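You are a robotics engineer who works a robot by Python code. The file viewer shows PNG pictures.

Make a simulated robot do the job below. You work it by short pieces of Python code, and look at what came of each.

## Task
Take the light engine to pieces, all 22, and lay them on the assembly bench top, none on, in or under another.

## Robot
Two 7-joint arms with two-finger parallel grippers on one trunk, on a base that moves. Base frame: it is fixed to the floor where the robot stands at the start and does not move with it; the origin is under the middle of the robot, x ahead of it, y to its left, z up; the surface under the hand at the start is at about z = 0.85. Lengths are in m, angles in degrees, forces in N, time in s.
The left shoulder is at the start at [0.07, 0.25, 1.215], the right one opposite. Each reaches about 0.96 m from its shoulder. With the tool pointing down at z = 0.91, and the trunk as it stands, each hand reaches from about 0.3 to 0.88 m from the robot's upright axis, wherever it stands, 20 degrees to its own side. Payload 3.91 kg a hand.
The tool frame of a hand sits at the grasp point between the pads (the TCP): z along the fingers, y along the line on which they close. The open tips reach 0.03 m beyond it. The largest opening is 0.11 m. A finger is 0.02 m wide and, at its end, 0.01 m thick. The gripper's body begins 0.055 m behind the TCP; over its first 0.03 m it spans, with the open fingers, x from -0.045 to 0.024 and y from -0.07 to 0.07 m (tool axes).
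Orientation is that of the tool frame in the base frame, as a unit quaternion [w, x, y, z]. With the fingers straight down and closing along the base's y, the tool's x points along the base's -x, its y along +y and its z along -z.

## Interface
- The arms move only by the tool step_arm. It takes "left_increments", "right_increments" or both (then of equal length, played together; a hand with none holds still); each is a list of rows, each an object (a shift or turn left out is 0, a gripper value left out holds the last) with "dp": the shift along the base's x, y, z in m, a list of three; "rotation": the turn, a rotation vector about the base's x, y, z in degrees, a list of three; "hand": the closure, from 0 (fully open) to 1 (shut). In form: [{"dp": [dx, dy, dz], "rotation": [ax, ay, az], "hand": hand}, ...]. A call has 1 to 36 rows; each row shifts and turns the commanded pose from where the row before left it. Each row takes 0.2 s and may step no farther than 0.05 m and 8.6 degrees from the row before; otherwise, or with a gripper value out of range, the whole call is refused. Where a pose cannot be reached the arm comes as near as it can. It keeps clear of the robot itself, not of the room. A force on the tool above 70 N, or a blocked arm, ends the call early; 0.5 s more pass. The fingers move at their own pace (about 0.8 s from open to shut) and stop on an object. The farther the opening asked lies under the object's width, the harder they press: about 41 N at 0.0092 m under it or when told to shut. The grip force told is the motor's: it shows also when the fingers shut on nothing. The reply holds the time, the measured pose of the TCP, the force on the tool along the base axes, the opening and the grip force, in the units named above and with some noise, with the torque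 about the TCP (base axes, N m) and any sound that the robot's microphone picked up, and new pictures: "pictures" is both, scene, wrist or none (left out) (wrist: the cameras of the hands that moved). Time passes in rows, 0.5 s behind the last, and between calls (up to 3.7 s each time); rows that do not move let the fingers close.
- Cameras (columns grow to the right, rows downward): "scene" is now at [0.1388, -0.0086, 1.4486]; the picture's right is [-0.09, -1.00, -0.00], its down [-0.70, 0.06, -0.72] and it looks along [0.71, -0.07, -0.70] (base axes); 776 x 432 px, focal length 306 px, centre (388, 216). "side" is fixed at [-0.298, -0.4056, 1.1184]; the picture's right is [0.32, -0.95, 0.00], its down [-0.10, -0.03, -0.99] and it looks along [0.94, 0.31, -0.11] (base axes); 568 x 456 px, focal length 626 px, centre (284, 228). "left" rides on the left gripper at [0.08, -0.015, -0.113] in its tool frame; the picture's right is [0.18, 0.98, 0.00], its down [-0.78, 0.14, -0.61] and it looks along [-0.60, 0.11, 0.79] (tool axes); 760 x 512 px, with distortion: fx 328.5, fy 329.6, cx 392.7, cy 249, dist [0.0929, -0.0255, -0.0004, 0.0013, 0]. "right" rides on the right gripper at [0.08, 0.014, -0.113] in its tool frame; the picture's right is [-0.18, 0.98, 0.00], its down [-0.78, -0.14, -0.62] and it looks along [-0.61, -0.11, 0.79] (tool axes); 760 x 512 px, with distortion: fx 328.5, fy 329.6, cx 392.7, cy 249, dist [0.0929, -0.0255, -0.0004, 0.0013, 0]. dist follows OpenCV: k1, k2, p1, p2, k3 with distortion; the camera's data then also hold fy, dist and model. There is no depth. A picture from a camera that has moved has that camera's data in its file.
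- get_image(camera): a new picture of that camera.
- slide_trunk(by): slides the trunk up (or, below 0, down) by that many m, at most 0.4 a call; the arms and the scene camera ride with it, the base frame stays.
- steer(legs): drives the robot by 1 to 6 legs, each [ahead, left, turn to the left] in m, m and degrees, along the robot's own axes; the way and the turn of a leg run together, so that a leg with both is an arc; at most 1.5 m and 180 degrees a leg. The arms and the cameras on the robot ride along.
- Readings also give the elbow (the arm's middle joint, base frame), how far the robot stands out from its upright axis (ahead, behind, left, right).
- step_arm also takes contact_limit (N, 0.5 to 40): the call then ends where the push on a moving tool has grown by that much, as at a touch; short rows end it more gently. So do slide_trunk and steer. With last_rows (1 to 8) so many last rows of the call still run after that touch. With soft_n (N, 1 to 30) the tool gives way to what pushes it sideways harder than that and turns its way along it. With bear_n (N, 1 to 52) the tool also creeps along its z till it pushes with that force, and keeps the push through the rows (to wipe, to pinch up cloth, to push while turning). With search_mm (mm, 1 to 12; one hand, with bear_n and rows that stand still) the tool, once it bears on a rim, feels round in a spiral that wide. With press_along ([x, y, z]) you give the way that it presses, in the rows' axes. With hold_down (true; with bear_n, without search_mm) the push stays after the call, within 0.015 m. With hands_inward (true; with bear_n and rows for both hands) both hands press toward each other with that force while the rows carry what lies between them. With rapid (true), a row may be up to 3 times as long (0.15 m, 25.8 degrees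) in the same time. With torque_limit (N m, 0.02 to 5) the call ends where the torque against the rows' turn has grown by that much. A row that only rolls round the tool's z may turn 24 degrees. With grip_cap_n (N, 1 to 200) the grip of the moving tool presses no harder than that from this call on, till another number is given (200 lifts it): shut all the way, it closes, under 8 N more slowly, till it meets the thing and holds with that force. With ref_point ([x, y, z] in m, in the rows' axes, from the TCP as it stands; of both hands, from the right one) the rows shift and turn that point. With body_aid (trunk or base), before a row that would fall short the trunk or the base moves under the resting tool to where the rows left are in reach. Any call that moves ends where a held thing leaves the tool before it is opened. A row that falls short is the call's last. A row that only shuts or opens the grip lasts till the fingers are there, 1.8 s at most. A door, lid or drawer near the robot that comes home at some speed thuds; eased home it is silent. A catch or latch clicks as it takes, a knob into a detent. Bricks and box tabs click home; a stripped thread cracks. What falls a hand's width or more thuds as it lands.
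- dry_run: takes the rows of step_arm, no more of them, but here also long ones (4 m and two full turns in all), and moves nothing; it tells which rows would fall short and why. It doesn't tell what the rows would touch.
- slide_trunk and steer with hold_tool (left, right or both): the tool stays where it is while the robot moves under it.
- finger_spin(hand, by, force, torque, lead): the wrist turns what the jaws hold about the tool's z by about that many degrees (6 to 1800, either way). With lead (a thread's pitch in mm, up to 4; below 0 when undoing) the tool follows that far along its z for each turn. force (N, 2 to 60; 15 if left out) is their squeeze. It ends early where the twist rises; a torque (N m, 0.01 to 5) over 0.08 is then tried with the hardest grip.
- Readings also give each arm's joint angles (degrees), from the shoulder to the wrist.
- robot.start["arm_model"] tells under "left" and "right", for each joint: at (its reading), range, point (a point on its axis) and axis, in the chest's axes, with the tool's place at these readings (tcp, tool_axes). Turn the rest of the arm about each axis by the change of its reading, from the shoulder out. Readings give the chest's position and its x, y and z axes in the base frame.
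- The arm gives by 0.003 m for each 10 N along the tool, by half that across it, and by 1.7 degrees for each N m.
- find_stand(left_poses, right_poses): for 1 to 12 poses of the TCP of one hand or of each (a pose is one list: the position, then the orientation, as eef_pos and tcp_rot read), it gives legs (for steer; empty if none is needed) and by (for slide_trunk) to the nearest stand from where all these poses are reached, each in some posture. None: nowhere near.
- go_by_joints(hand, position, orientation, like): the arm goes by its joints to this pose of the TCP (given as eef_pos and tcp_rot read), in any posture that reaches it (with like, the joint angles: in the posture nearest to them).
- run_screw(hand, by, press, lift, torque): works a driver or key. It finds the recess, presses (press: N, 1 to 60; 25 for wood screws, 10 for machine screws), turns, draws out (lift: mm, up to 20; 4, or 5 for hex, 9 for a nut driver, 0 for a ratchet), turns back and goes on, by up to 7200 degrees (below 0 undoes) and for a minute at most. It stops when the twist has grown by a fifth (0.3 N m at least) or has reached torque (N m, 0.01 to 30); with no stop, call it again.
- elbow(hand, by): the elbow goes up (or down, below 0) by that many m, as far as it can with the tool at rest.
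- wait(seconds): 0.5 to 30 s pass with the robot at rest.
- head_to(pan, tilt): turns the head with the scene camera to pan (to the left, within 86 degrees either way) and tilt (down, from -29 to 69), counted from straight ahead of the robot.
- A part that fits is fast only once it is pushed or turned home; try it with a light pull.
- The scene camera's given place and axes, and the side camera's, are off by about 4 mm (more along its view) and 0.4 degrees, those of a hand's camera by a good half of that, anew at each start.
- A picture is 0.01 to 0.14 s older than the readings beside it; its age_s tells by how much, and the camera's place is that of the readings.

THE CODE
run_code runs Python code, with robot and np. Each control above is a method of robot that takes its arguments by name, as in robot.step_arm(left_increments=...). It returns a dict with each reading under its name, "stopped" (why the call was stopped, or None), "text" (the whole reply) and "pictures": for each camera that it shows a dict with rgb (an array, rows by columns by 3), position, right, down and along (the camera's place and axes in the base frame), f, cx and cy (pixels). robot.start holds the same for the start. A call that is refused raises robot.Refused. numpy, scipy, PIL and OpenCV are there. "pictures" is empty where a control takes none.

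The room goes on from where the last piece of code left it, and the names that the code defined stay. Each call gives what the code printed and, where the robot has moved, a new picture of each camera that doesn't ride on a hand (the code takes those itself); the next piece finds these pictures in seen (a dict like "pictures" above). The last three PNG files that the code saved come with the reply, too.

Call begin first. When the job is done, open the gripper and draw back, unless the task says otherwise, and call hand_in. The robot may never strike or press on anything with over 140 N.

Request:
begin()

```text
The code runs in /workdir/runs/start0.
t: 0.0
left_eef_pos: [0.6853, 0.2127, 1.1501]
left_tcp_rot: [-0.001, -0.001, 1.0, -0.001]
left_force: [-0.1, 0.4, 0.5]
left_moment: [0.01, 0.0, 0.0]
left_grip_width: 0.11
left_finger_force: 0.0
left_joint angles: [99.9, 33.9, -86.8, 78.1, -83.8, 100.1, -134.9]
left_elbow: [0.4067, 0.4556, 1.2779]
right_eef_pos: [0.5805, -0.3946, 1.1282]
right_tcp_rot: [-0.001, 0.0, 1.0, 0.001]
right_force: [1.0, 0.7, 1.2]
right_moment: [0.03, -0.03, 0.02]
right_grip_width: 0.11
right_finger_force: 0.1
right_joint angles: [74.1, 57.3, -52.0, 98.2, -95.7, 115.2, -143.3]
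right_elbow: [0.2956, -0.5772, 1.1634]
trunk travel left (down, up): [-0.65, 0.29]
robot x, y, heading: [0.0015, -0.0008, 0.0]
stands out: [0.74, 0.29, 0.531, 0.663]
chest position: [0.0049, -0.0009, 1.2147]
chest axes: [[1.0, 0.0, -0.0043], [0.0, 1.0, 0.0007], [0.0043, -0.0007, 1.0]]
head pan, tilt: [-5.3, 44.0]
at 0 s; pictures: scene, side
```

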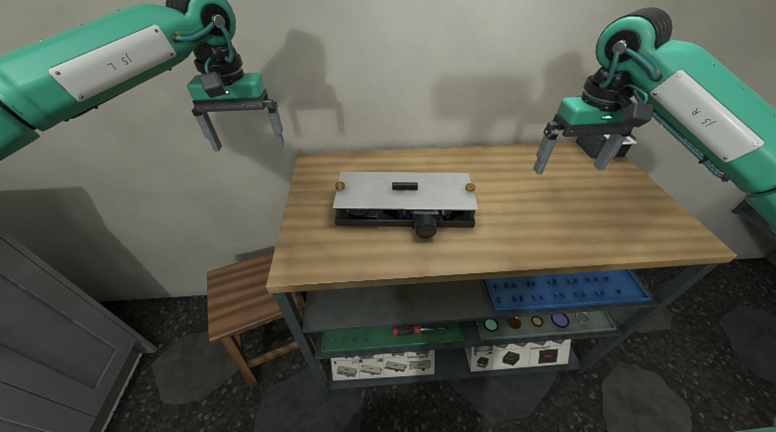

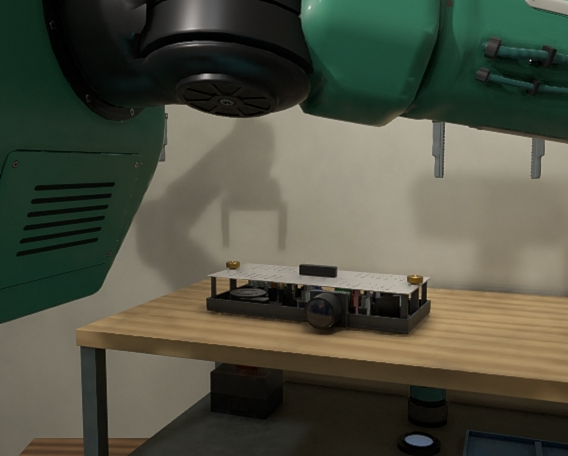

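```python
import numpy as np, cv2
from PIL import Image
print(robot.start.keys())
print(robot.start['arm_model'])
print([m for m in dir(robot) if not m.startswith('_')])
for c in ['left','right']:
    r=robot.get_image(camera=c)
    print(r.keys())
    p=r['pictures'][c]
    print({k:v for k,v in p.items() if k!='rgb'})
    Image.fromarray(p['rgb']).save(c+'.png')
p=robot.start['pictures']['scene']
print({k:v for k,v in p.items() if k!='rgb'})
Image.fromarray(p['rgb'][130:400,260:680]).resize((1680,1080),Image.LANCZOS).save('z.png')
```

```text
dict_keys(['stopped', 'text', 't', 'left_eef_pos', 'left_tcp_rot', 'left_force', 'left_moment', 'left_grip_width', 'left_finger_force', 'left_joint angles', 'left_elbow', 'right_eef_pos', 'right_tcp_rot', 'right_force', 'right_moment', 'right_grip_width', 'right_finger_force', 'right_joint angles', 'right_elbow', 'trunk travel left (down, up)', 'robot x, y, heading', 'stands out', 'chest position', 'chest axes', 'head pan, tilt', 'pictures', 'arm_model'])
{'left': {'at': [99.89, 33.88, -86.76, 78.13, -83.81, 100.08, -134.91], 'range': [[-66.0, 170.0], [-23.0, 147.0], [-147.0, 147.0], [2.0, 144.0], [-164.0, 164.0], [-115.0, 115.0], [-172.0, 172.0]], 'point': [[0.0648, 0.1752, 0.0005], [0.0648, 0.2508, 0.0004], [0.1629, 0.3177, 0.0179], [0.4025, 0.4572, 0.0618], [0.4985, 0.3891, 0.0855], [0.6732, 0.2139, 0.131], [0.6737, 0.2139, 0.076]], 'axis': [[0.0, -1.0, 0.0007], [-0.176, 0.0006, 0.9844], [-0.8173, -0.5575, -0.1458], [0.2068, -0.0476, -0.9772], [-0.6945, 0.6964, -0.1809], [0.7074, 0.7068, 0.005], [-0.0077, 0.0006, 1.0]], 'slides': [False, False, False, False, False, False, False], 'tcp': [0.6747, 0.2138, -0.059], 'tool_axes': [[-1.0, -0.0011, -0.0077], [-0.0011, 1.0, -0.0006], [0.0077, -0.0006, -1.0]]}, 'right': {'at': [74.13,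 57.29, -51.97, 98.15, -95.72, 115.21, -143.32], 'range': [[-66.0, 170.0], [-23.0, 147.0], [-147.0, 147.0], [2.0, 144.0], [-164.0, 164.0], [-115.0, 115.0], [-172.0, 172.0]], 'point': [[0.0648, -0.1736, 0.0007], [0.0648, -0.2492, 0.0008], [0.1273, -0.3502, -0.0166], [0.2891, -0.5773, -0.0489], [0.3872, -0.5287, 0.0004], [0.5689, -0.3926, 0.1088], [0.5693, -0.3927, 0.0538]], 'axis': [[0.0, -1.0, 0.0007], [-0.2693, -0.0006, -0.9631], [0.5204, -0.8416, -0.145], [-0.2871, -0.3323, 0.8984], [0.7223, 0.5409, 0.4309], [-0.5974, 0.8019, -0.0052], [0.0075, -0.0009, -1.0]], 'slides': [False, False, False, False, False, False, False], 'tcp': [0.5703, -0.3928, -0.0812], 'tool_axes': [[-1.0, -0.0002, -0.0075], [-0.0001, 1.0, -0.0009], [0.0075, -0.0009, -1.0]]}}
['Refused', 'start']
dict_keys(['stopped', 'text', 'taken', 'pictures'])
{'position': array([0.6034, 0.1991, 1.2621]), 'right': array([-1.791e-01,  9.838e-01,  5.000e-04]), 'down': array([0.7764, 0.141 , 0.6142]), 'along': array([ 0.6043,  0.1104, -0.789 ]), 'f': 328.5, 'cx': 392.7, 'cy': 249.0, 'fy': 329.6, 'dist': array([ 0.0929, -0.0255, -0.0004,  0.0013,  0.    ]), 'model': 'radial', 'age_s': 0.104}
dict_keys(['stopped', 'text', 'taken', 'pictures'])
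{'position': array([ 0.4998, -0.3806,  1.2418]), 'right': array([ 1.793e-01,  9.838e-01, -8.000e-04]), 'down': array([ 0.7755, -0.141 ,  0.6154]), 'along': array([ 0.6053, -0.1109, -0.7883]), 'f': 328.5, 'cx': 392.7, 'cy': 249.0, 'fy': 329.6, 'dist': array([ 0.0929, -0.0255, -0.0004,  0.0013,  0.    ]), 'model': 'radial', 'age_s': 0.119}
{'position': array([ 0.1388, -0.0086,  1.4486]), 'right': array([-9.160e-02, -9.958e-01, -3.000e-04]), 'down': array([-0.6954,  0.0641, -0.7158]), 'along': array([ 0.7128, -0.0654, -0.6983]), 'f': 305.9, 'cx': 388.0, 'cy': 216.0, 'age_s': 0.105}
at 0 s; pictures: left.png, right.png, z.png
```

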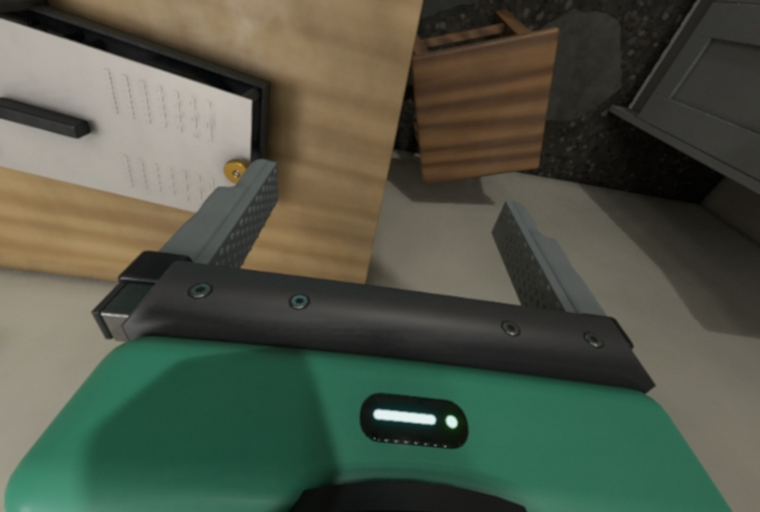

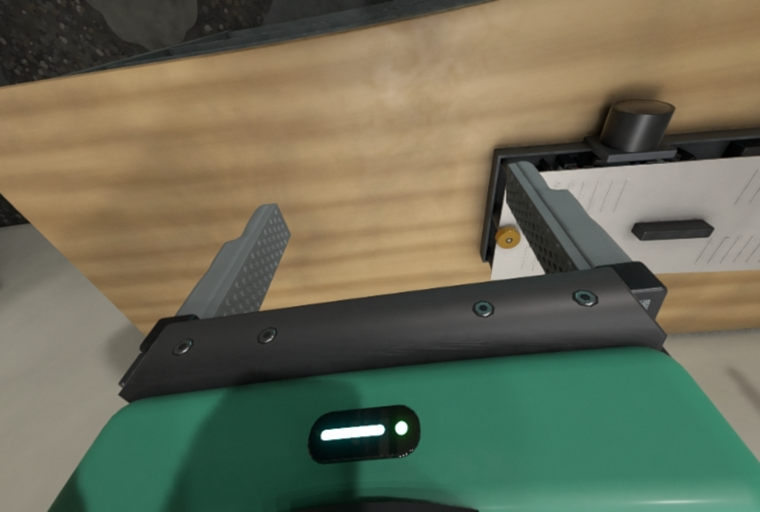

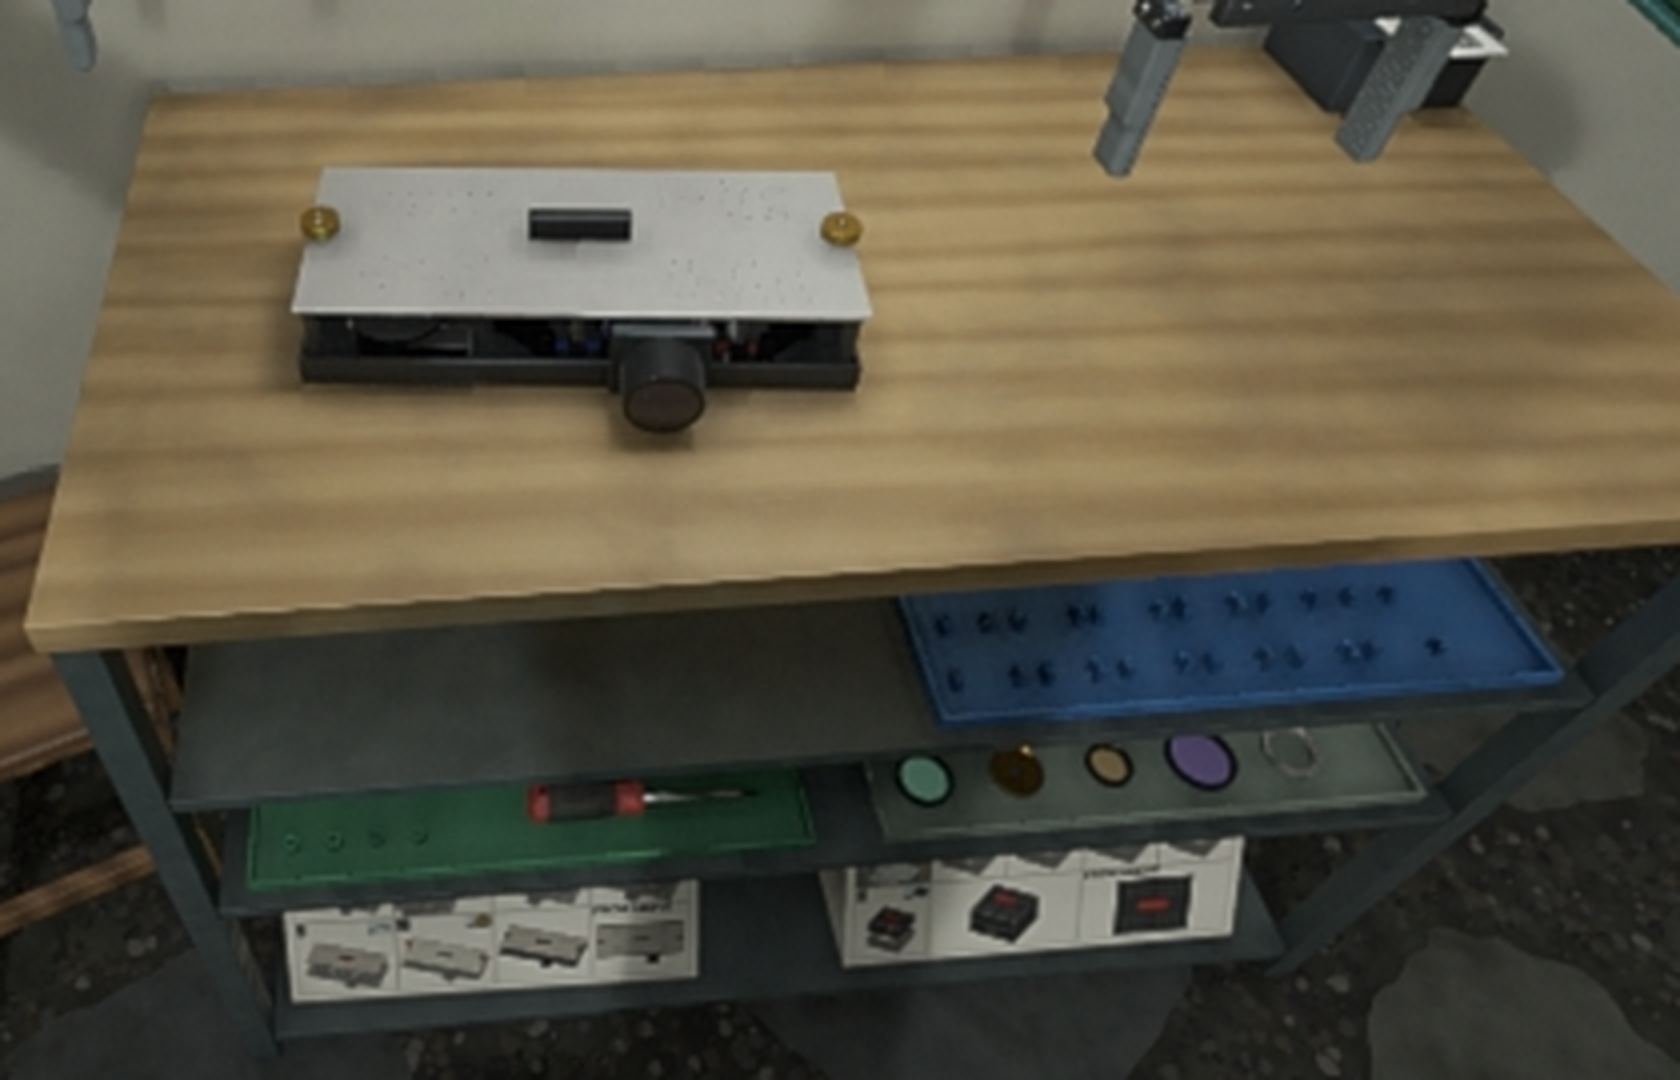

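```python
from scipy.spatial.transform import Rotation as Rot
import math
S={}
def upd(r):
    for k,v in r.items():
        if k not in('pictures','text'): S[k]=v
    return r
upd(robot.start)
def q2R(q): return Rot.from_quat([q[1],q[2],q[3],q[0]])
def R2q(R):
    q=R.as_quat(); return [float(q[3]),float(q[0]),float(q[1]),float(q[2])]
def camM(p): return np.array([p['right'],p['down'],p['along']],float)
def camK(p): return np.array([[p['f'],0,p['cx']],[0,p.get('fy',p['f']),p['cy']],[0,0,1]],float)
def camD(p): return np.array(p['dist'],float) if 'dist' in p else np.zeros(5)
def ray(p,u,v):
    n=cv2.undistortPoints(np.array([[[u,v]]],float),camK(p),camD(p))[0,0]
    d=camM(p).T@np.array([n[0],n[1],1.]); return d/np.linalg.norm(d)
def hit(p,u,v,z):
    d=ray(p,u,v); o=np.array(p['position']); return o+d*(z-o[2])/d[2]
def proj(p,P):
    P=np.asarray(P,float); c=(P-np.array(p['position']))@camM(p).T
    x=c[...,0]/c[...,2]; y=c[...,1]/c[...,2]; k=camD(p); r2=x*x+y*y
    s=1+k[0]*r2+k[1]*r2*r2+k[4]*r2**3
    xd=x*s+2*k[2]*x*y+k[3]*(r2+2*x*x); yd=y*s+k[2]*(r2+2*y*y)+2*k[3]*x*y
    u=p['f']*xd+p['cx']; v=p.get('fy',p['f'])*yd+p['cy']
    bad=(c[...,2]<=0)|(r2>3.2)
    return np.stack([np.where(bad,-1e4,u),np.where(bad,-1e4,v)],-1)
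def tri(obs):
    A=np.zeros((3,3));b=np.zeros(3)
    for p,u,v in obs:
        d=ray(p,u,v);M=np.eye(3)-np.outer(d,d);A+=M;b+=M@np.array(p['position'])
    X=np.linalg.solve(A,b)
    return X,[np.round(proj(p,X)-[u,v],1) for p,u,v in obs]
def pic(c):
    return robot.get_image(camera=c)['pictures'][c]
def save(a,n): Image.fromarray(np.ascontiguousarray(a)).save(n if n.endswith('.png') else n+'.png')
def zoom(p,u0,v0,u1,v1,s,n,gam=1.0):
    a=p['rgb'][v0:v1,u0:u1]
    if gam!=1: a=(255*(a/255.)**gam).astype(np.uint8)
    save(cv2.resize(a,None,fx=s,fy=s,interpolation=cv2.INTER_CUBIC),n)
np.set_printoptions(precision=4,suppress=True,linewidth=150)
sc=robot.start['pictures']['scene']; sd=robot.start['pictures']['side']
for uv in [(268,287),(735,258),(298,154),(600,142)]: print(hit(sc,*uv,0.85))
print(tri([(sc,340,186),(sd,233,264)]))
print(tri([(sc,470.5,187),(sd,415,278)]))
print(tri([(sc,268,287),(sd,76,330)]))
print(tri([(sc,425.5,230),(sd,320,313)]))
zoom(sd,180,230,460,360,5,'z',0.7)
```

```text
[0.5456 0.227  0.85  ]
[ 0.5244 -0.8996  0.85  ]
[1.0919 0.2236 0.85  ]
[ 1.0703 -0.8871  0.85  ]
(array([0.809 , 0.0645, 0.9178]), [array([-0.6,  0.5]), array([ 1. , -0.5])])
(array([ 0.7662, -0.289 ,  0.9208]), [array([-1.1,  1. ]), array([ 1.7, -1.4])])
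(array([0.55  , 0.2333, 0.84  ]), [array([-1.2,  1. ]), array([ 2.1, -0.4])])
(array([ 0.6631, -0.1506,  0.8731]), [array([-1. ,  0.9]), array([ 1.8, -1.1])])
at 0 s; pictures: z.png
```

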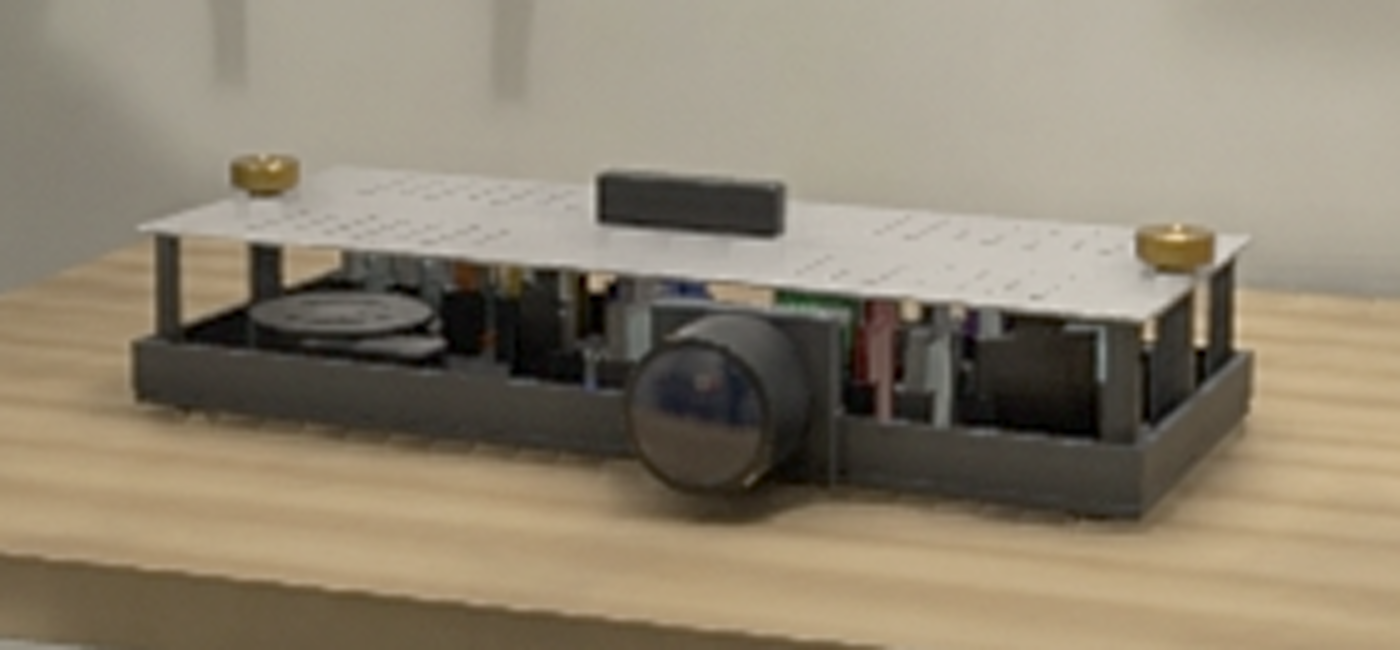

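```python
r=upd(robot.steer(legs=[[-0.40,0,0]])); print(r['text'])
```

```text
t: 2.5
left_eef_pos: [0.2995, 0.2095, 1.1474]
left_tcp_rot: [-0.003, 0.003, 1.0, 0.001]
left_force: [-0.3, -0.4, -0.4]
left_moment: [0.01, 0.01, -0.04]
left_grip_width: 0.11
left_finger_force: 0.2
left_joint angles: [99.8, 33.7, -86.8, 77.8, -83.9, 100.1, -135.0]
left_elbow: [0.0216, 0.4551, 1.2716]
right_eef_pos: [0.1912, -0.3962, 1.1248]
right_tcp_rot: [-0.003, 0.003, 1.0, 0.001]
right_force: [-0.3, -0.5, -0.3]
right_moment: [-0.04, 0.01, 0.03]
right_grip_width: 0.11
right_finger_force: 0.1
right_joint angles: [74.2, 57.2, -52.0, 97.9, -95.8, 115.2, -143.4]
right_elbow: [-0.0986, -0.5772, 1.165]
trunk travel left (down, up): [-0.65, 0.29]
robot x, y, heading: [-0.3859, -0.0, -0.3]
stands out: [0.744, 0.29, 0.53, 0.663]
chest position: [-0.3813, 0.0009, 1.2146]
chest axes: [[1.0, -0.006, -0.0061], [0.006, 1.0, 0.0007], [0.0061, -0.0007, 1.0]]
head pan, tilt: [-5.3, 44.0]
at 3 s; pictures: scene, side
```

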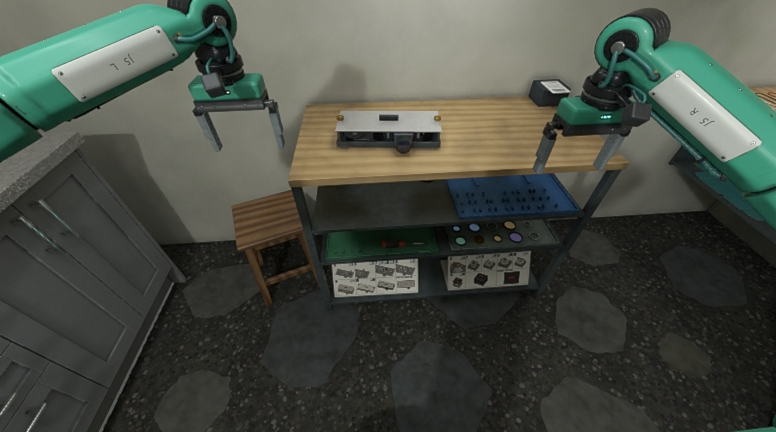

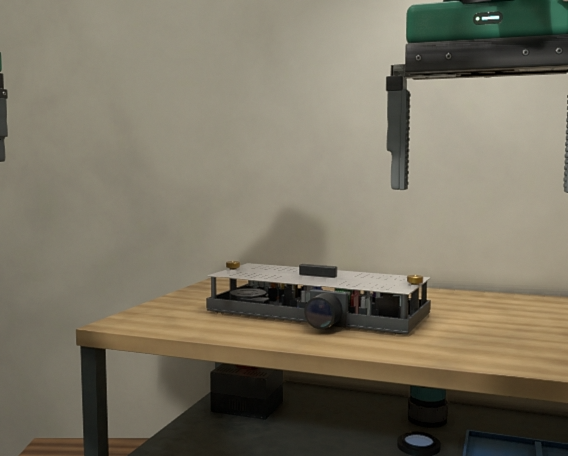

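```python
sc2=seen['scene']
print(tri([(sc,333,380),(sc2,333,297)]),tri([(sc,434,376),(sc2,418,293)]))
print(hit(sc2,186,279,0),hit(sc2,78,135,0.9),hit(sc2,100,430,0))
r=upd(robot.slide_trunk(by=-0.35)); r=upd(robot.slide_trunk(by=-0.27)); print(r['text'])
r=upd(robot.head_to(pan=-5,tilt=25))
```

```text
(array([0.5893, 0.183 , 0.0815]), [array([-1.1,  0.1]), array([ 0.9, -0. ])]) (array([ 0.5616, -0.2383,  0.0961]), [array([ 0.2, -0. ]), array([-0.1,  0. ])])
[0.8338 1.0208 0.    ] [0.821  0.9812 0.9   ] [0.1339 1.0968 0.    ]
t: 11.3
left_eef_pos: [0.297, 0.2104, 0.5295]
left_tcp_rot: [-0.001, 0.002, 1.0, 0.001]
left_force: [0.0, 0.5, 0.7]
left_moment: [0.01, -0.01, -0.03]
left_grip_width: 0.11
left_finger_force: 0.1
left_joint angles: [99.8, 33.7, -87.1, 77.6, -83.9, 99.8, -135.3]
left_elbow: [0.0254, 0.4517, 0.6581]
right_eef_pos: [0.1885, -0.3953, 0.5081]
right_tcp_rot: [-0.001, 0.002, 1.0, 0.001]
right_force: [0.0, 0.1, -0.3]
right_moment: [0.02, 0.0, -0.01]
right_grip_width: 0.11
right_finger_force: 0.2
right_joint angles: [74.2, 57.2, -52.4, 97.7, -95.9, 114.9, -143.6]
right_elbow: [-0.098, -0.5794, 0.5451]
trunk travel left (down, up): [-0.03, 0.91]
robot x, y, heading: [-0.3858, -0.0, -0.3]
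stands out: [0.74, 0.29, 0.53, 0.662]
chest position: [-0.3874, 0.0011, 0.5963]
chest axes: [[1.0, -0.0059, -0.0043], [0.0059, 1.0, 0.0007], [0.0043, -0.0007, 1.0]]
head pan, tilt: [-5.3, 44.0]
at 13 s; pictures: scene, side
```

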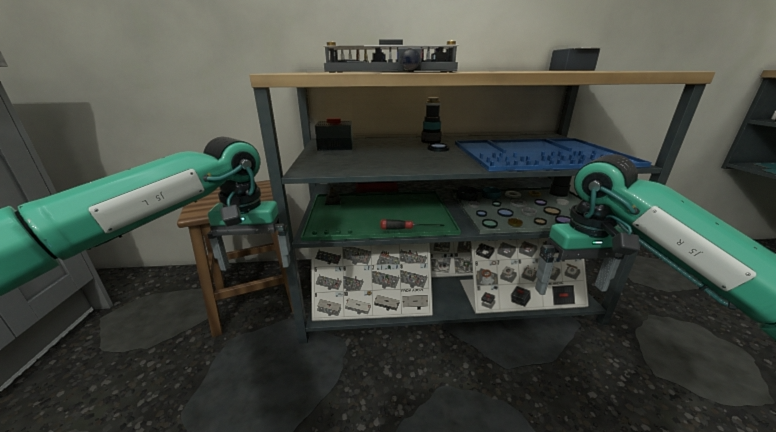

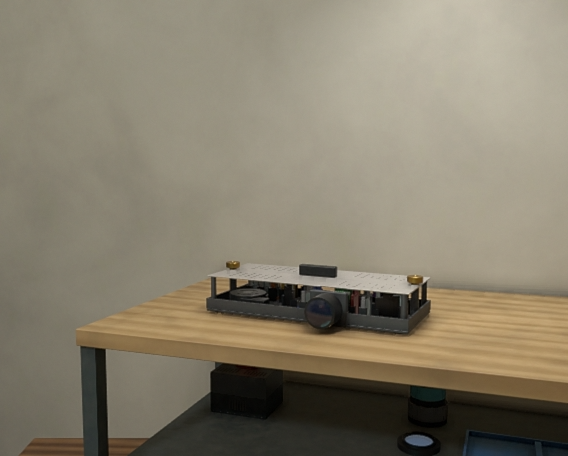

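```python
R0=Rot.from_matrix(np.array([[-1,0,0],[0,1,0],[0,0,-1.]]))
def ori(yaw=0,pitch=0,roll=0):
    # pitch>0: fingers lean toward hand's forward (+x at yaw 0); roll about forward axis; yaw about base z
    return Rot.from_euler('z',yaw,degrees=True)*Rot.from_euler('y',-pitch,degrees=True)*Rot.from_euler('x',roll,degrees=True)*R0
def P(h): return np.array(S[h+'_eef_pos'],float)
def Q(h): return q2R(S[h+'_tcp_rot'])
CMD={}
def sync(h): CMD[h]=[P(h),Q(h)]
def mkrows(p0,R0_,p1,R1,step=0.04,rstep=8.0,hand=None,minrows=1):
    dp=np.array(p1,float)-p0; rv=(R1*R0_.inv()).as_rotvec(degrees=True)
    n=int(max(minrows,math.ceil(np.linalg.norm(dp)/step-1e-9),math.ceil(np.linalg.norm(rv)/rstep-1e-9)))
    rows=[{'dp':[float(a) for a in dp/n],'rotation':[float(a) for a in rv/n]} for i in range(n)]
    if hand is not None:
        for r_ in rows: r_['hand']=float(hand)
    return rows
def st(h):
    return f"{h} p={P(h)} ypr={np.round((Q(h)*R0.inv()).as_euler('ZYX',degrees=True),1)} F={S[h+'_force']} M={S[h+'_moment']} w={S[h+'_grip_width']} ff={S[h+'_finger_force']}"
KNOWN=('t:','left_','right_','trunk travel','robot x','stands out','chest ','head pan')
def extra(r):
    return [l for l in r['text'].split('\n') if l.strip() and not l.startswith(KNOWN)]
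def step(h,rows,quiet=False,**kw):
    r=upd(robot.step_arm(**{h+'_increments':rows},**kw))
    e=extra(r)
    if r['stopped'] or e: print('  >>',r['stopped'],e)
    if not quiet: print(st(h))
    return r
def dry(h,p,R):
    rows=mkrows(P(h),Q(h),p,R)
    r=robot.dry_run(**{h+'_increments':rows[:36]}); return r['text']
sync('left');sync('right')
print(dry('left',[0.40,0.0,0.33],ori(-8,53)))
```

```text
every row is in reach
at 13 s; pictures: scene, side
```

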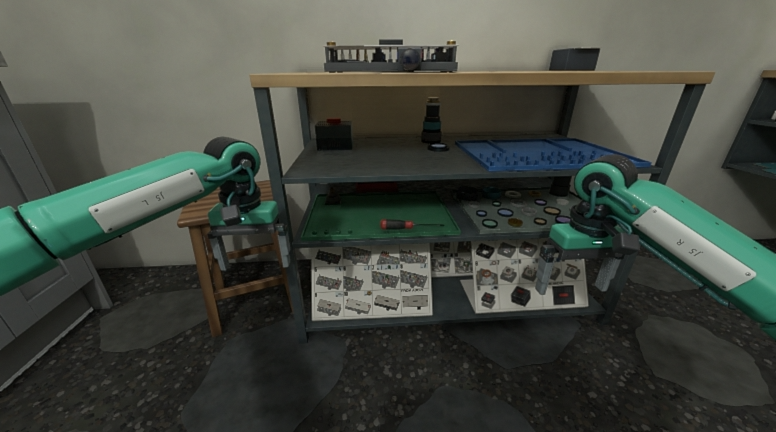

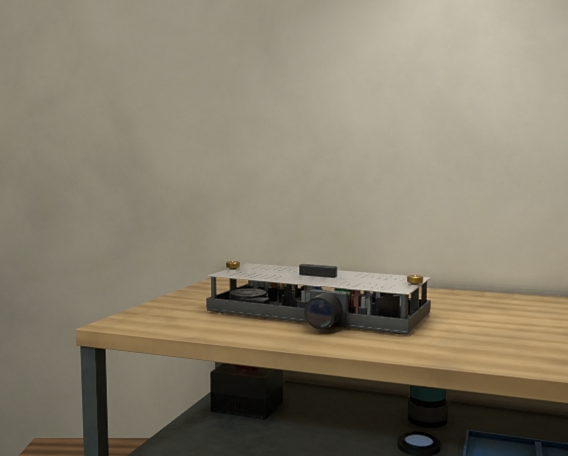

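```python
def go(h,p=None,R=None,step_=0.04,rstep=8.0,hand=None,quiet=False,minrows=1,settle=0,**kw):
    p=P(h) if p is None else np.array(p,float); R=Q(h) if R is None else R
    rows=mkrows(P(h),Q(h),p,R,step_,rstep,hand,minrows)+[{}]*settle
    while rows:
        r=step(h,rows[:36],quiet=True,**kw); rows=rows[36:]
        if r['stopped']: break
    if not quiet: print(st(h))
    return r
go('left',[0.40,0.0,0.31],ori(-8,55))
p=pic('left'); save(cv2.resize(p['rgb'][::-1,::-1],None,fx=2,fy=2,interpolation=cv2.INTER_CUBIC),'a')
```

```text
>> None ["left joints allow a turn about the tool's z of: [110.0, -290.0]"]
left p=[ 0.4003 -0.0008  0.3106] ypr=[ -8.1 -55.   -0. ] F=[-1.0, 0.3, -0.2] M=[-0.03, -0.02, -0.02] w=0.11 ff=0.1
at 15 s; pictures: scene, side, a.png
```

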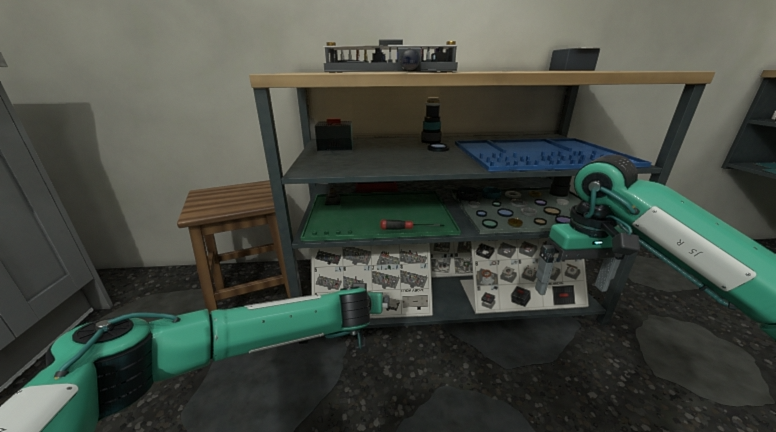

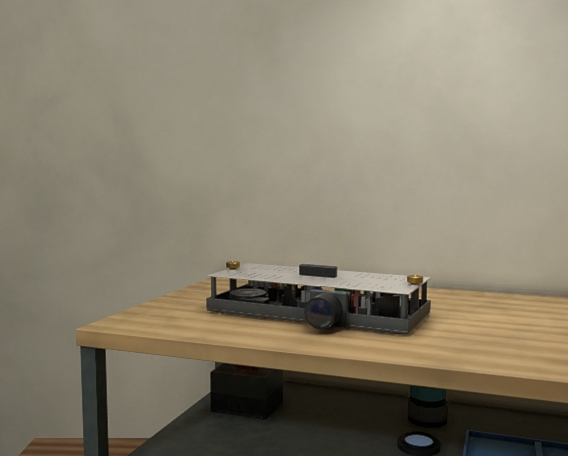

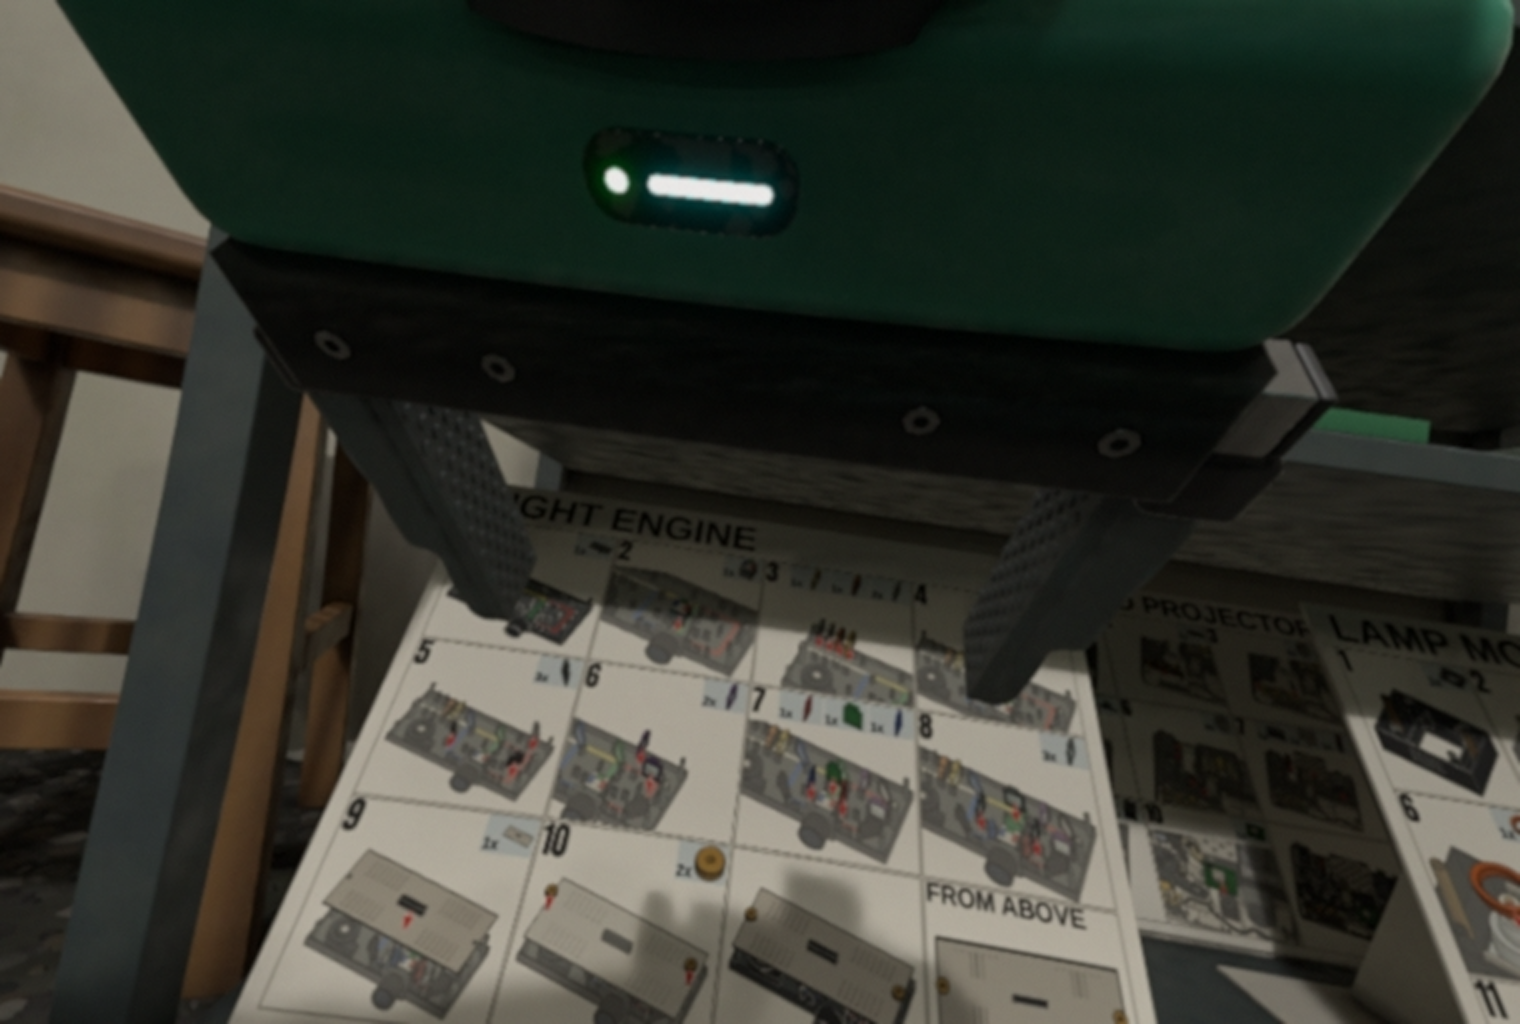

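```python
KNOWN=KNOWN+('left joints allow','right joints allow')
print(dry('left',[0.48,-0.10,0.29],ori(-12,58)))
go('left',[0.48,-0.10,0.29],ori(-12,58))
p=pic('left'); a=p['rgb'][::-1,::-1][200:512,120:660]; a=(255*(a/255.)**0.6).astype(np.uint8); save(cv2.resize(a,None,fx=3,fy=3,interpolation=cv2.INTER_CUBIC),'a')
go('left',[0.48,0.04,0.29],ori(-5,58))
p=pic('left'); a=p['rgb'][::-1,::-1][200:512,120:660]; a=(255*(a/255.)**0.6).astype(np.uint8); save(cv2.resize(a,None,fx=3,fy=3,interpolation=cv2.INTER_CUBIC),'b')
```

```text
every row is in reach
left p=[ 0.4795 -0.0971  0.2894] ypr=[-12.1 -57.9   0.2] F=[0.2, 0.0, 1.1] M=[-0.01, -0.01, 0.01] w=0.11 ff=0.0
left p=[0.4802 0.0405 0.2897] ypr=[ -5.  -58.1   0. ] F=[-1.1, 0.8, -0.4] M=[0.01, -0.01, -0.02] w=0.11 ff=0.2
at 18 s; pictures: scene, side, a.png, b.png
```

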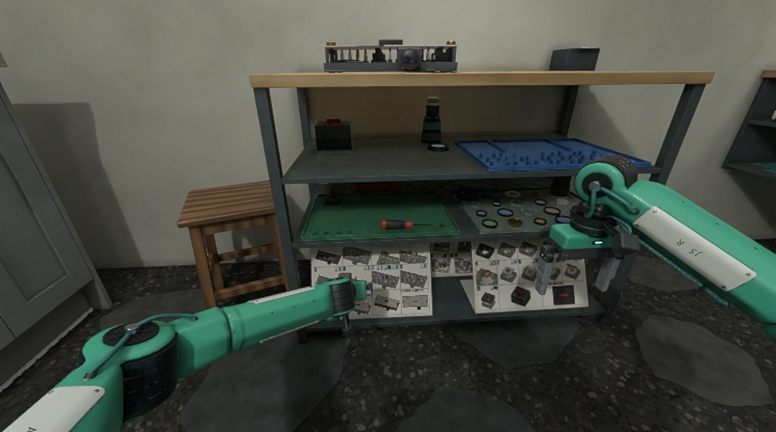

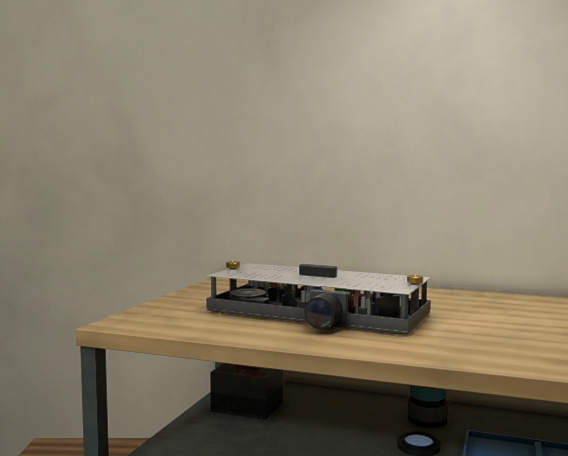

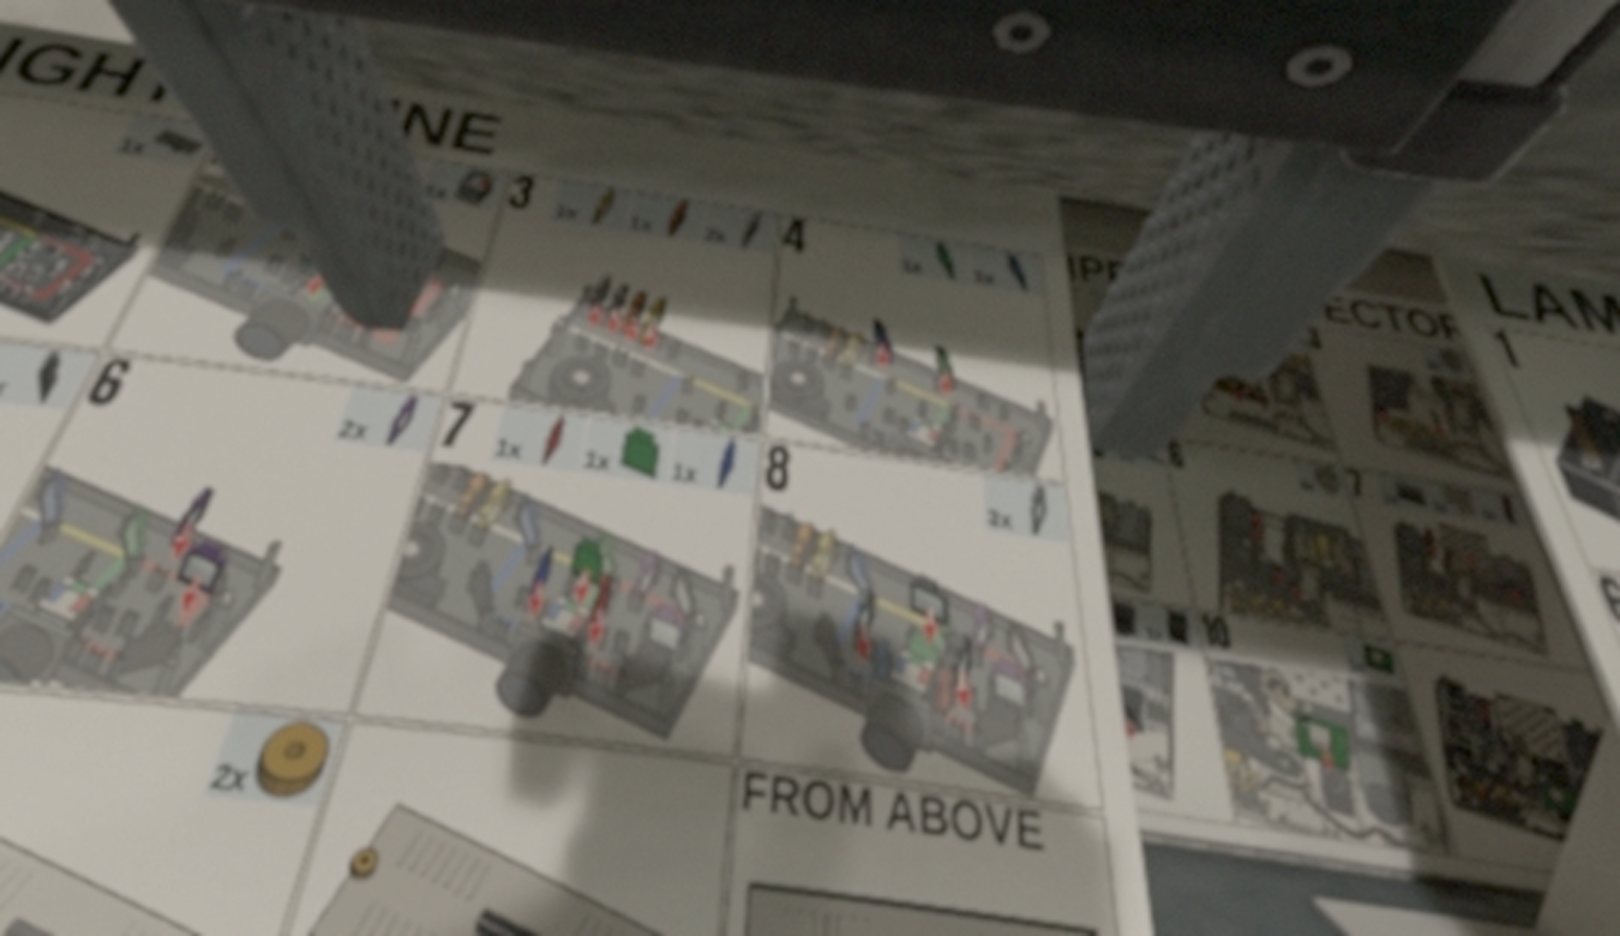

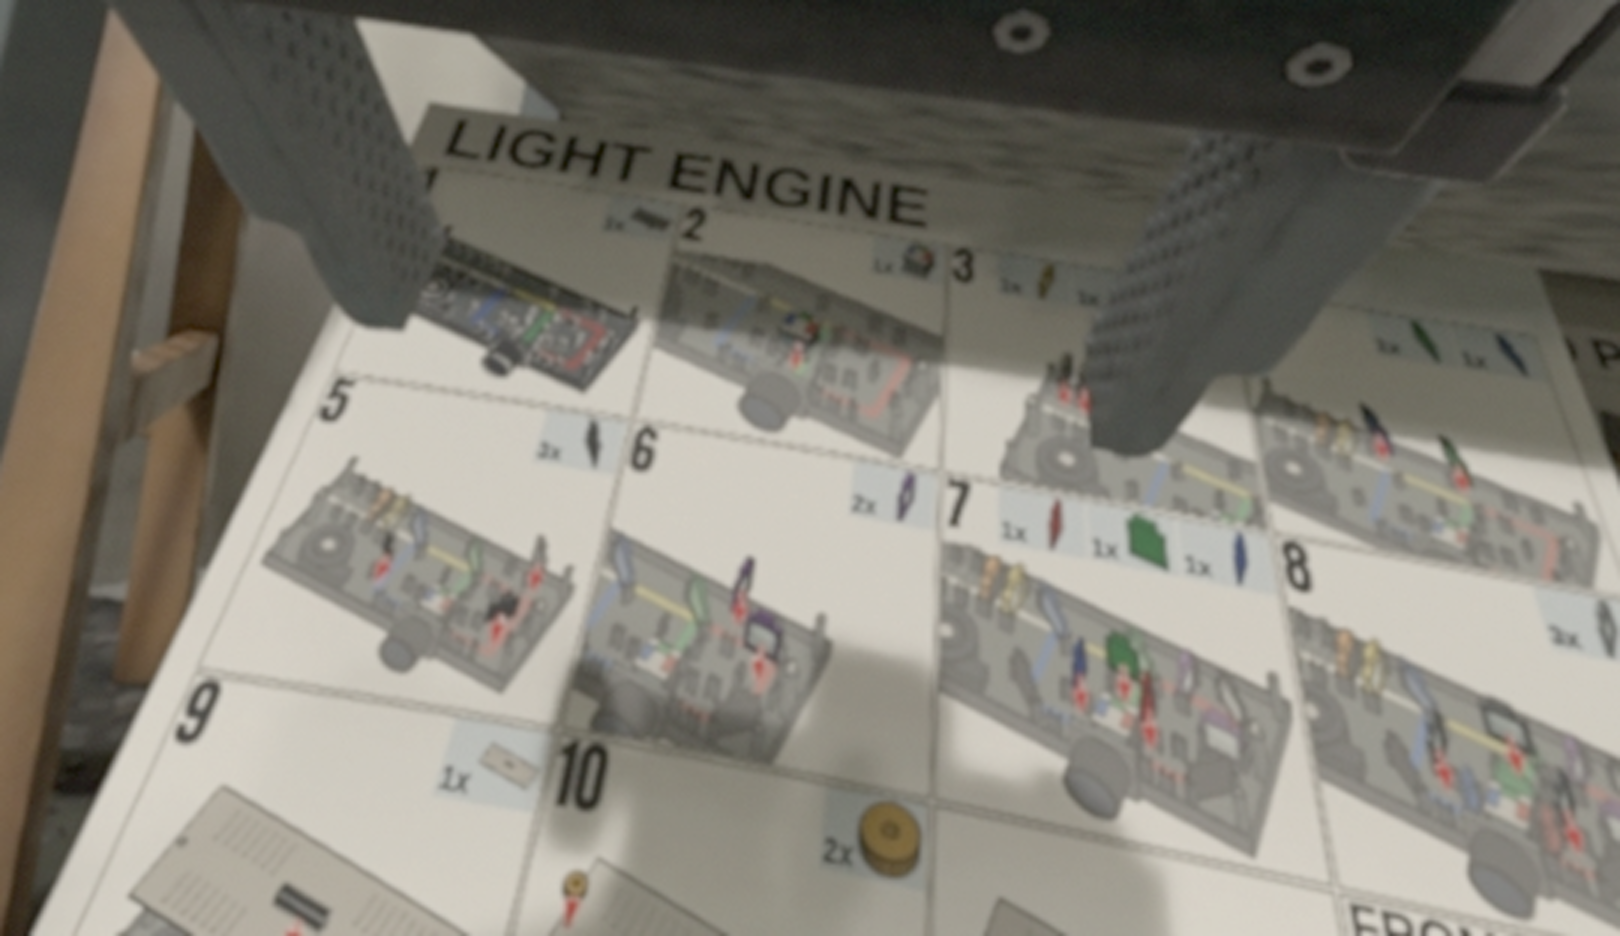

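```python
go('left',[0.33,0.1,0.38],ori(0,45))
go('left',[0.22,0.25,0.52],ori(0,0))
r=upd(robot.slide_trunk(by=0.35)); r=upd(robot.slide_trunk(by=0.29)); print(r['text'])
```

```text
left p=[0.3316 0.0989 0.3816] ypr=[  0.2 -44.9  -0.2] F=[0.7, 0.2, -0.3] M=[-0.03, 0.0, -0.03] w=0.11 ff=0.1
left p=[0.2165 0.2466 0.5195] ypr=[-0.1 -0.1 -0.2] F=[0.2, 1.0, 0.3] M=[0.01, 0.01, 0.04] w=0.11 ff=0.1
t: 30.9
left_eef_pos: [0.2171, 0.2453, 1.1573]
left_tcp_rot: [0.0, 0.001, 1.0, -0.001]
left_force: [0.1, -0.1, -0.2]
left_moment: [0.03, 0.01, -0.01]
left_grip_width: 0.11
left_finger_force: 0.1
left_joint angles: [100.6, 45.8, -87.2, 96.5, -81.4, 99.1, -128.2]
left_elbow: [-0.0287, 0.5219, 1.2894]
right_eef_pos: [0.1902, -0.396, 1.1467]
right_tcp_rot: [-0.001, 0.002, 1.0, 0.001]
right_force: [0.4, -0.5, 0.4]
right_moment: [-0.01, -0.01, 0.02]
right_grip_width: 0.11
right_finger_force: 0.1
right_joint angles: [74.7, 57.3, -52.6, 97.9, -95.5, 115.0, -143.3]
right_elbow: [-0.0982, -0.5768, 1.1849]
trunk travel left (down, up): [-0.67, 0.27]
robot x, y, heading: [-0.3858, -0.0, -0.3]
stands out: [0.66, 0.29, 0.597, 0.663]
chest position: [-0.3836, 0.0005, 1.2327]
chest axes: [[1.0, -0.0059, -0.004], [0.0059, 1.0, 0.0005], [0.004, -0.0005, 1.0]]
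head pan, tilt: [-4.9, 24.9]
at 31 s; pictures: scene, side
```

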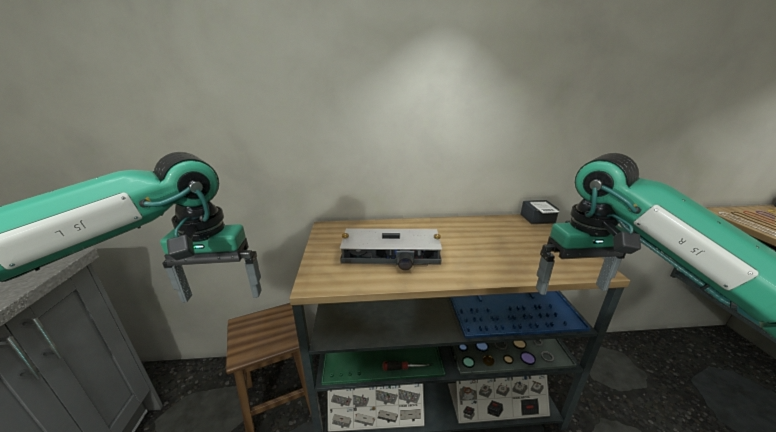

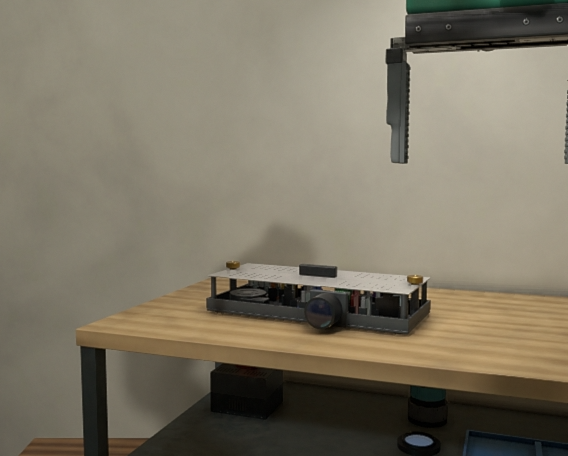

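```python
r=upd(robot.steer(legs=[[0.35,-0.20,0],[0.17,0,0]])); print(r['text'])
r=upd(robot.head_to(pan=0,tilt=48))
```

```text
t: 35.5
left_eef_pos: [0.7376, 0.0431, 1.1604]
left_tcp_rot: [0.001, 0.0, 1.0, -0.001]
left_force: [-0.4, -1.4, -0.8]
left_moment: [-0.03, -0.04, 0.01]
left_grip_width: 0.11
left_finger_force: 0.2
left_joint angles: [100.7, 45.9, -87.2, 96.5, -81.3, 99.2, -128.2]
left_elbow: [0.4883, 0.3191, 1.2908]
right_eef_pos: [0.7102, -0.6004, 1.1486]
right_tcp_rot: [-0.001, 0.001, 1.0, 0.0]
right_force: [-0.2, -0.5, 0.5]
right_moment: [-0.03, -0.05, 0.03]
right_grip_width: 0.11
right_finger_force: 0.2
right_joint angles: [74.8, 57.3, -52.5, 98.0, -95.4, 115.2, -143.3]
right_elbow: [0.4234, -0.7817, 1.1824]
trunk travel left (down, up): [-0.668, 0.272]
robot x, y, heading: [0.1328, -0.2055, -0.2]
stands out: [0.659, 0.29, 0.597, 0.663]
chest position: [0.1364, -0.2048, 1.2324]
chest axes: [[1.0, -0.0035, -0.0036], [0.0035, 1.0, 0.0005], [0.0035, -0.0005, 1.0]]
head pan, tilt: [-4.9, 24.9]
at 37 s; pictures: scene, side
```

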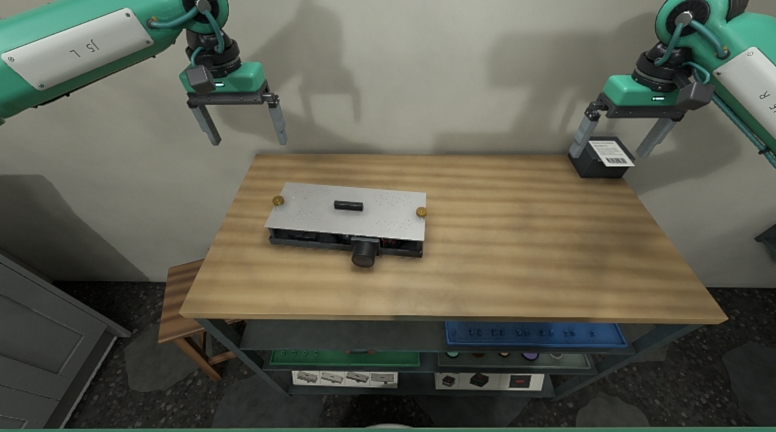

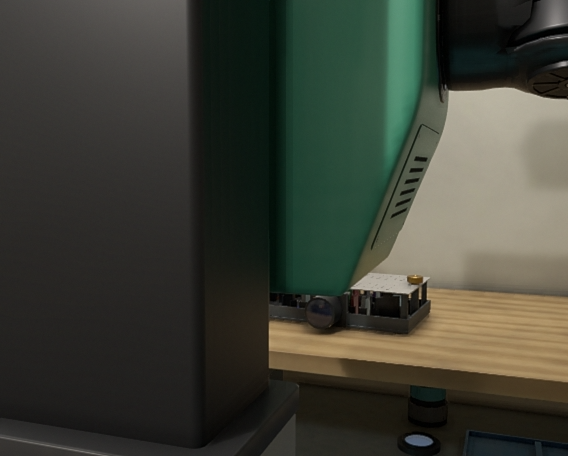

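```python
def snap(h):
    p=pic(h); p['tcp']=P(h); p['R']=Q(h); p['h']=h; return p
go('left',[0.809,0.0645,1.0],ori(-7),settle=2)
go('right',[0.766,-0.289,1.0],ori(-7),settle=2)
pl=snap('left'); pr=snap('right')
def up(p,n,s=2,gam=1.0):
    a=p['rgb']
    if gam!=1: a=(255*(a/255.)**gam).astype(np.uint8)
    save(cv2.resize(a[:320],None,fx=s,fy=s,interpolation=cv2.INTER_CUBIC),n)
up(pl,'a');up(pr,'b')
```

```text
left p=[0.8057 0.0667 0.9988] ypr=[-7.2 -0.  -0.1] F=[0.4, 0.5, 0.7] M=[0.02, 0.02, -0.02] w=0.11 ff=0.0
right p=[ 0.7639 -0.2892  1.0034] ypr=[-7.  -0.1 -0.1] F=[0.7, 0.6, -0.4] M=[0.02, 0.0, -0.03] w=0.11 ff=0.0
at 42 s; pictures: scene, side, a.png, b.png
```

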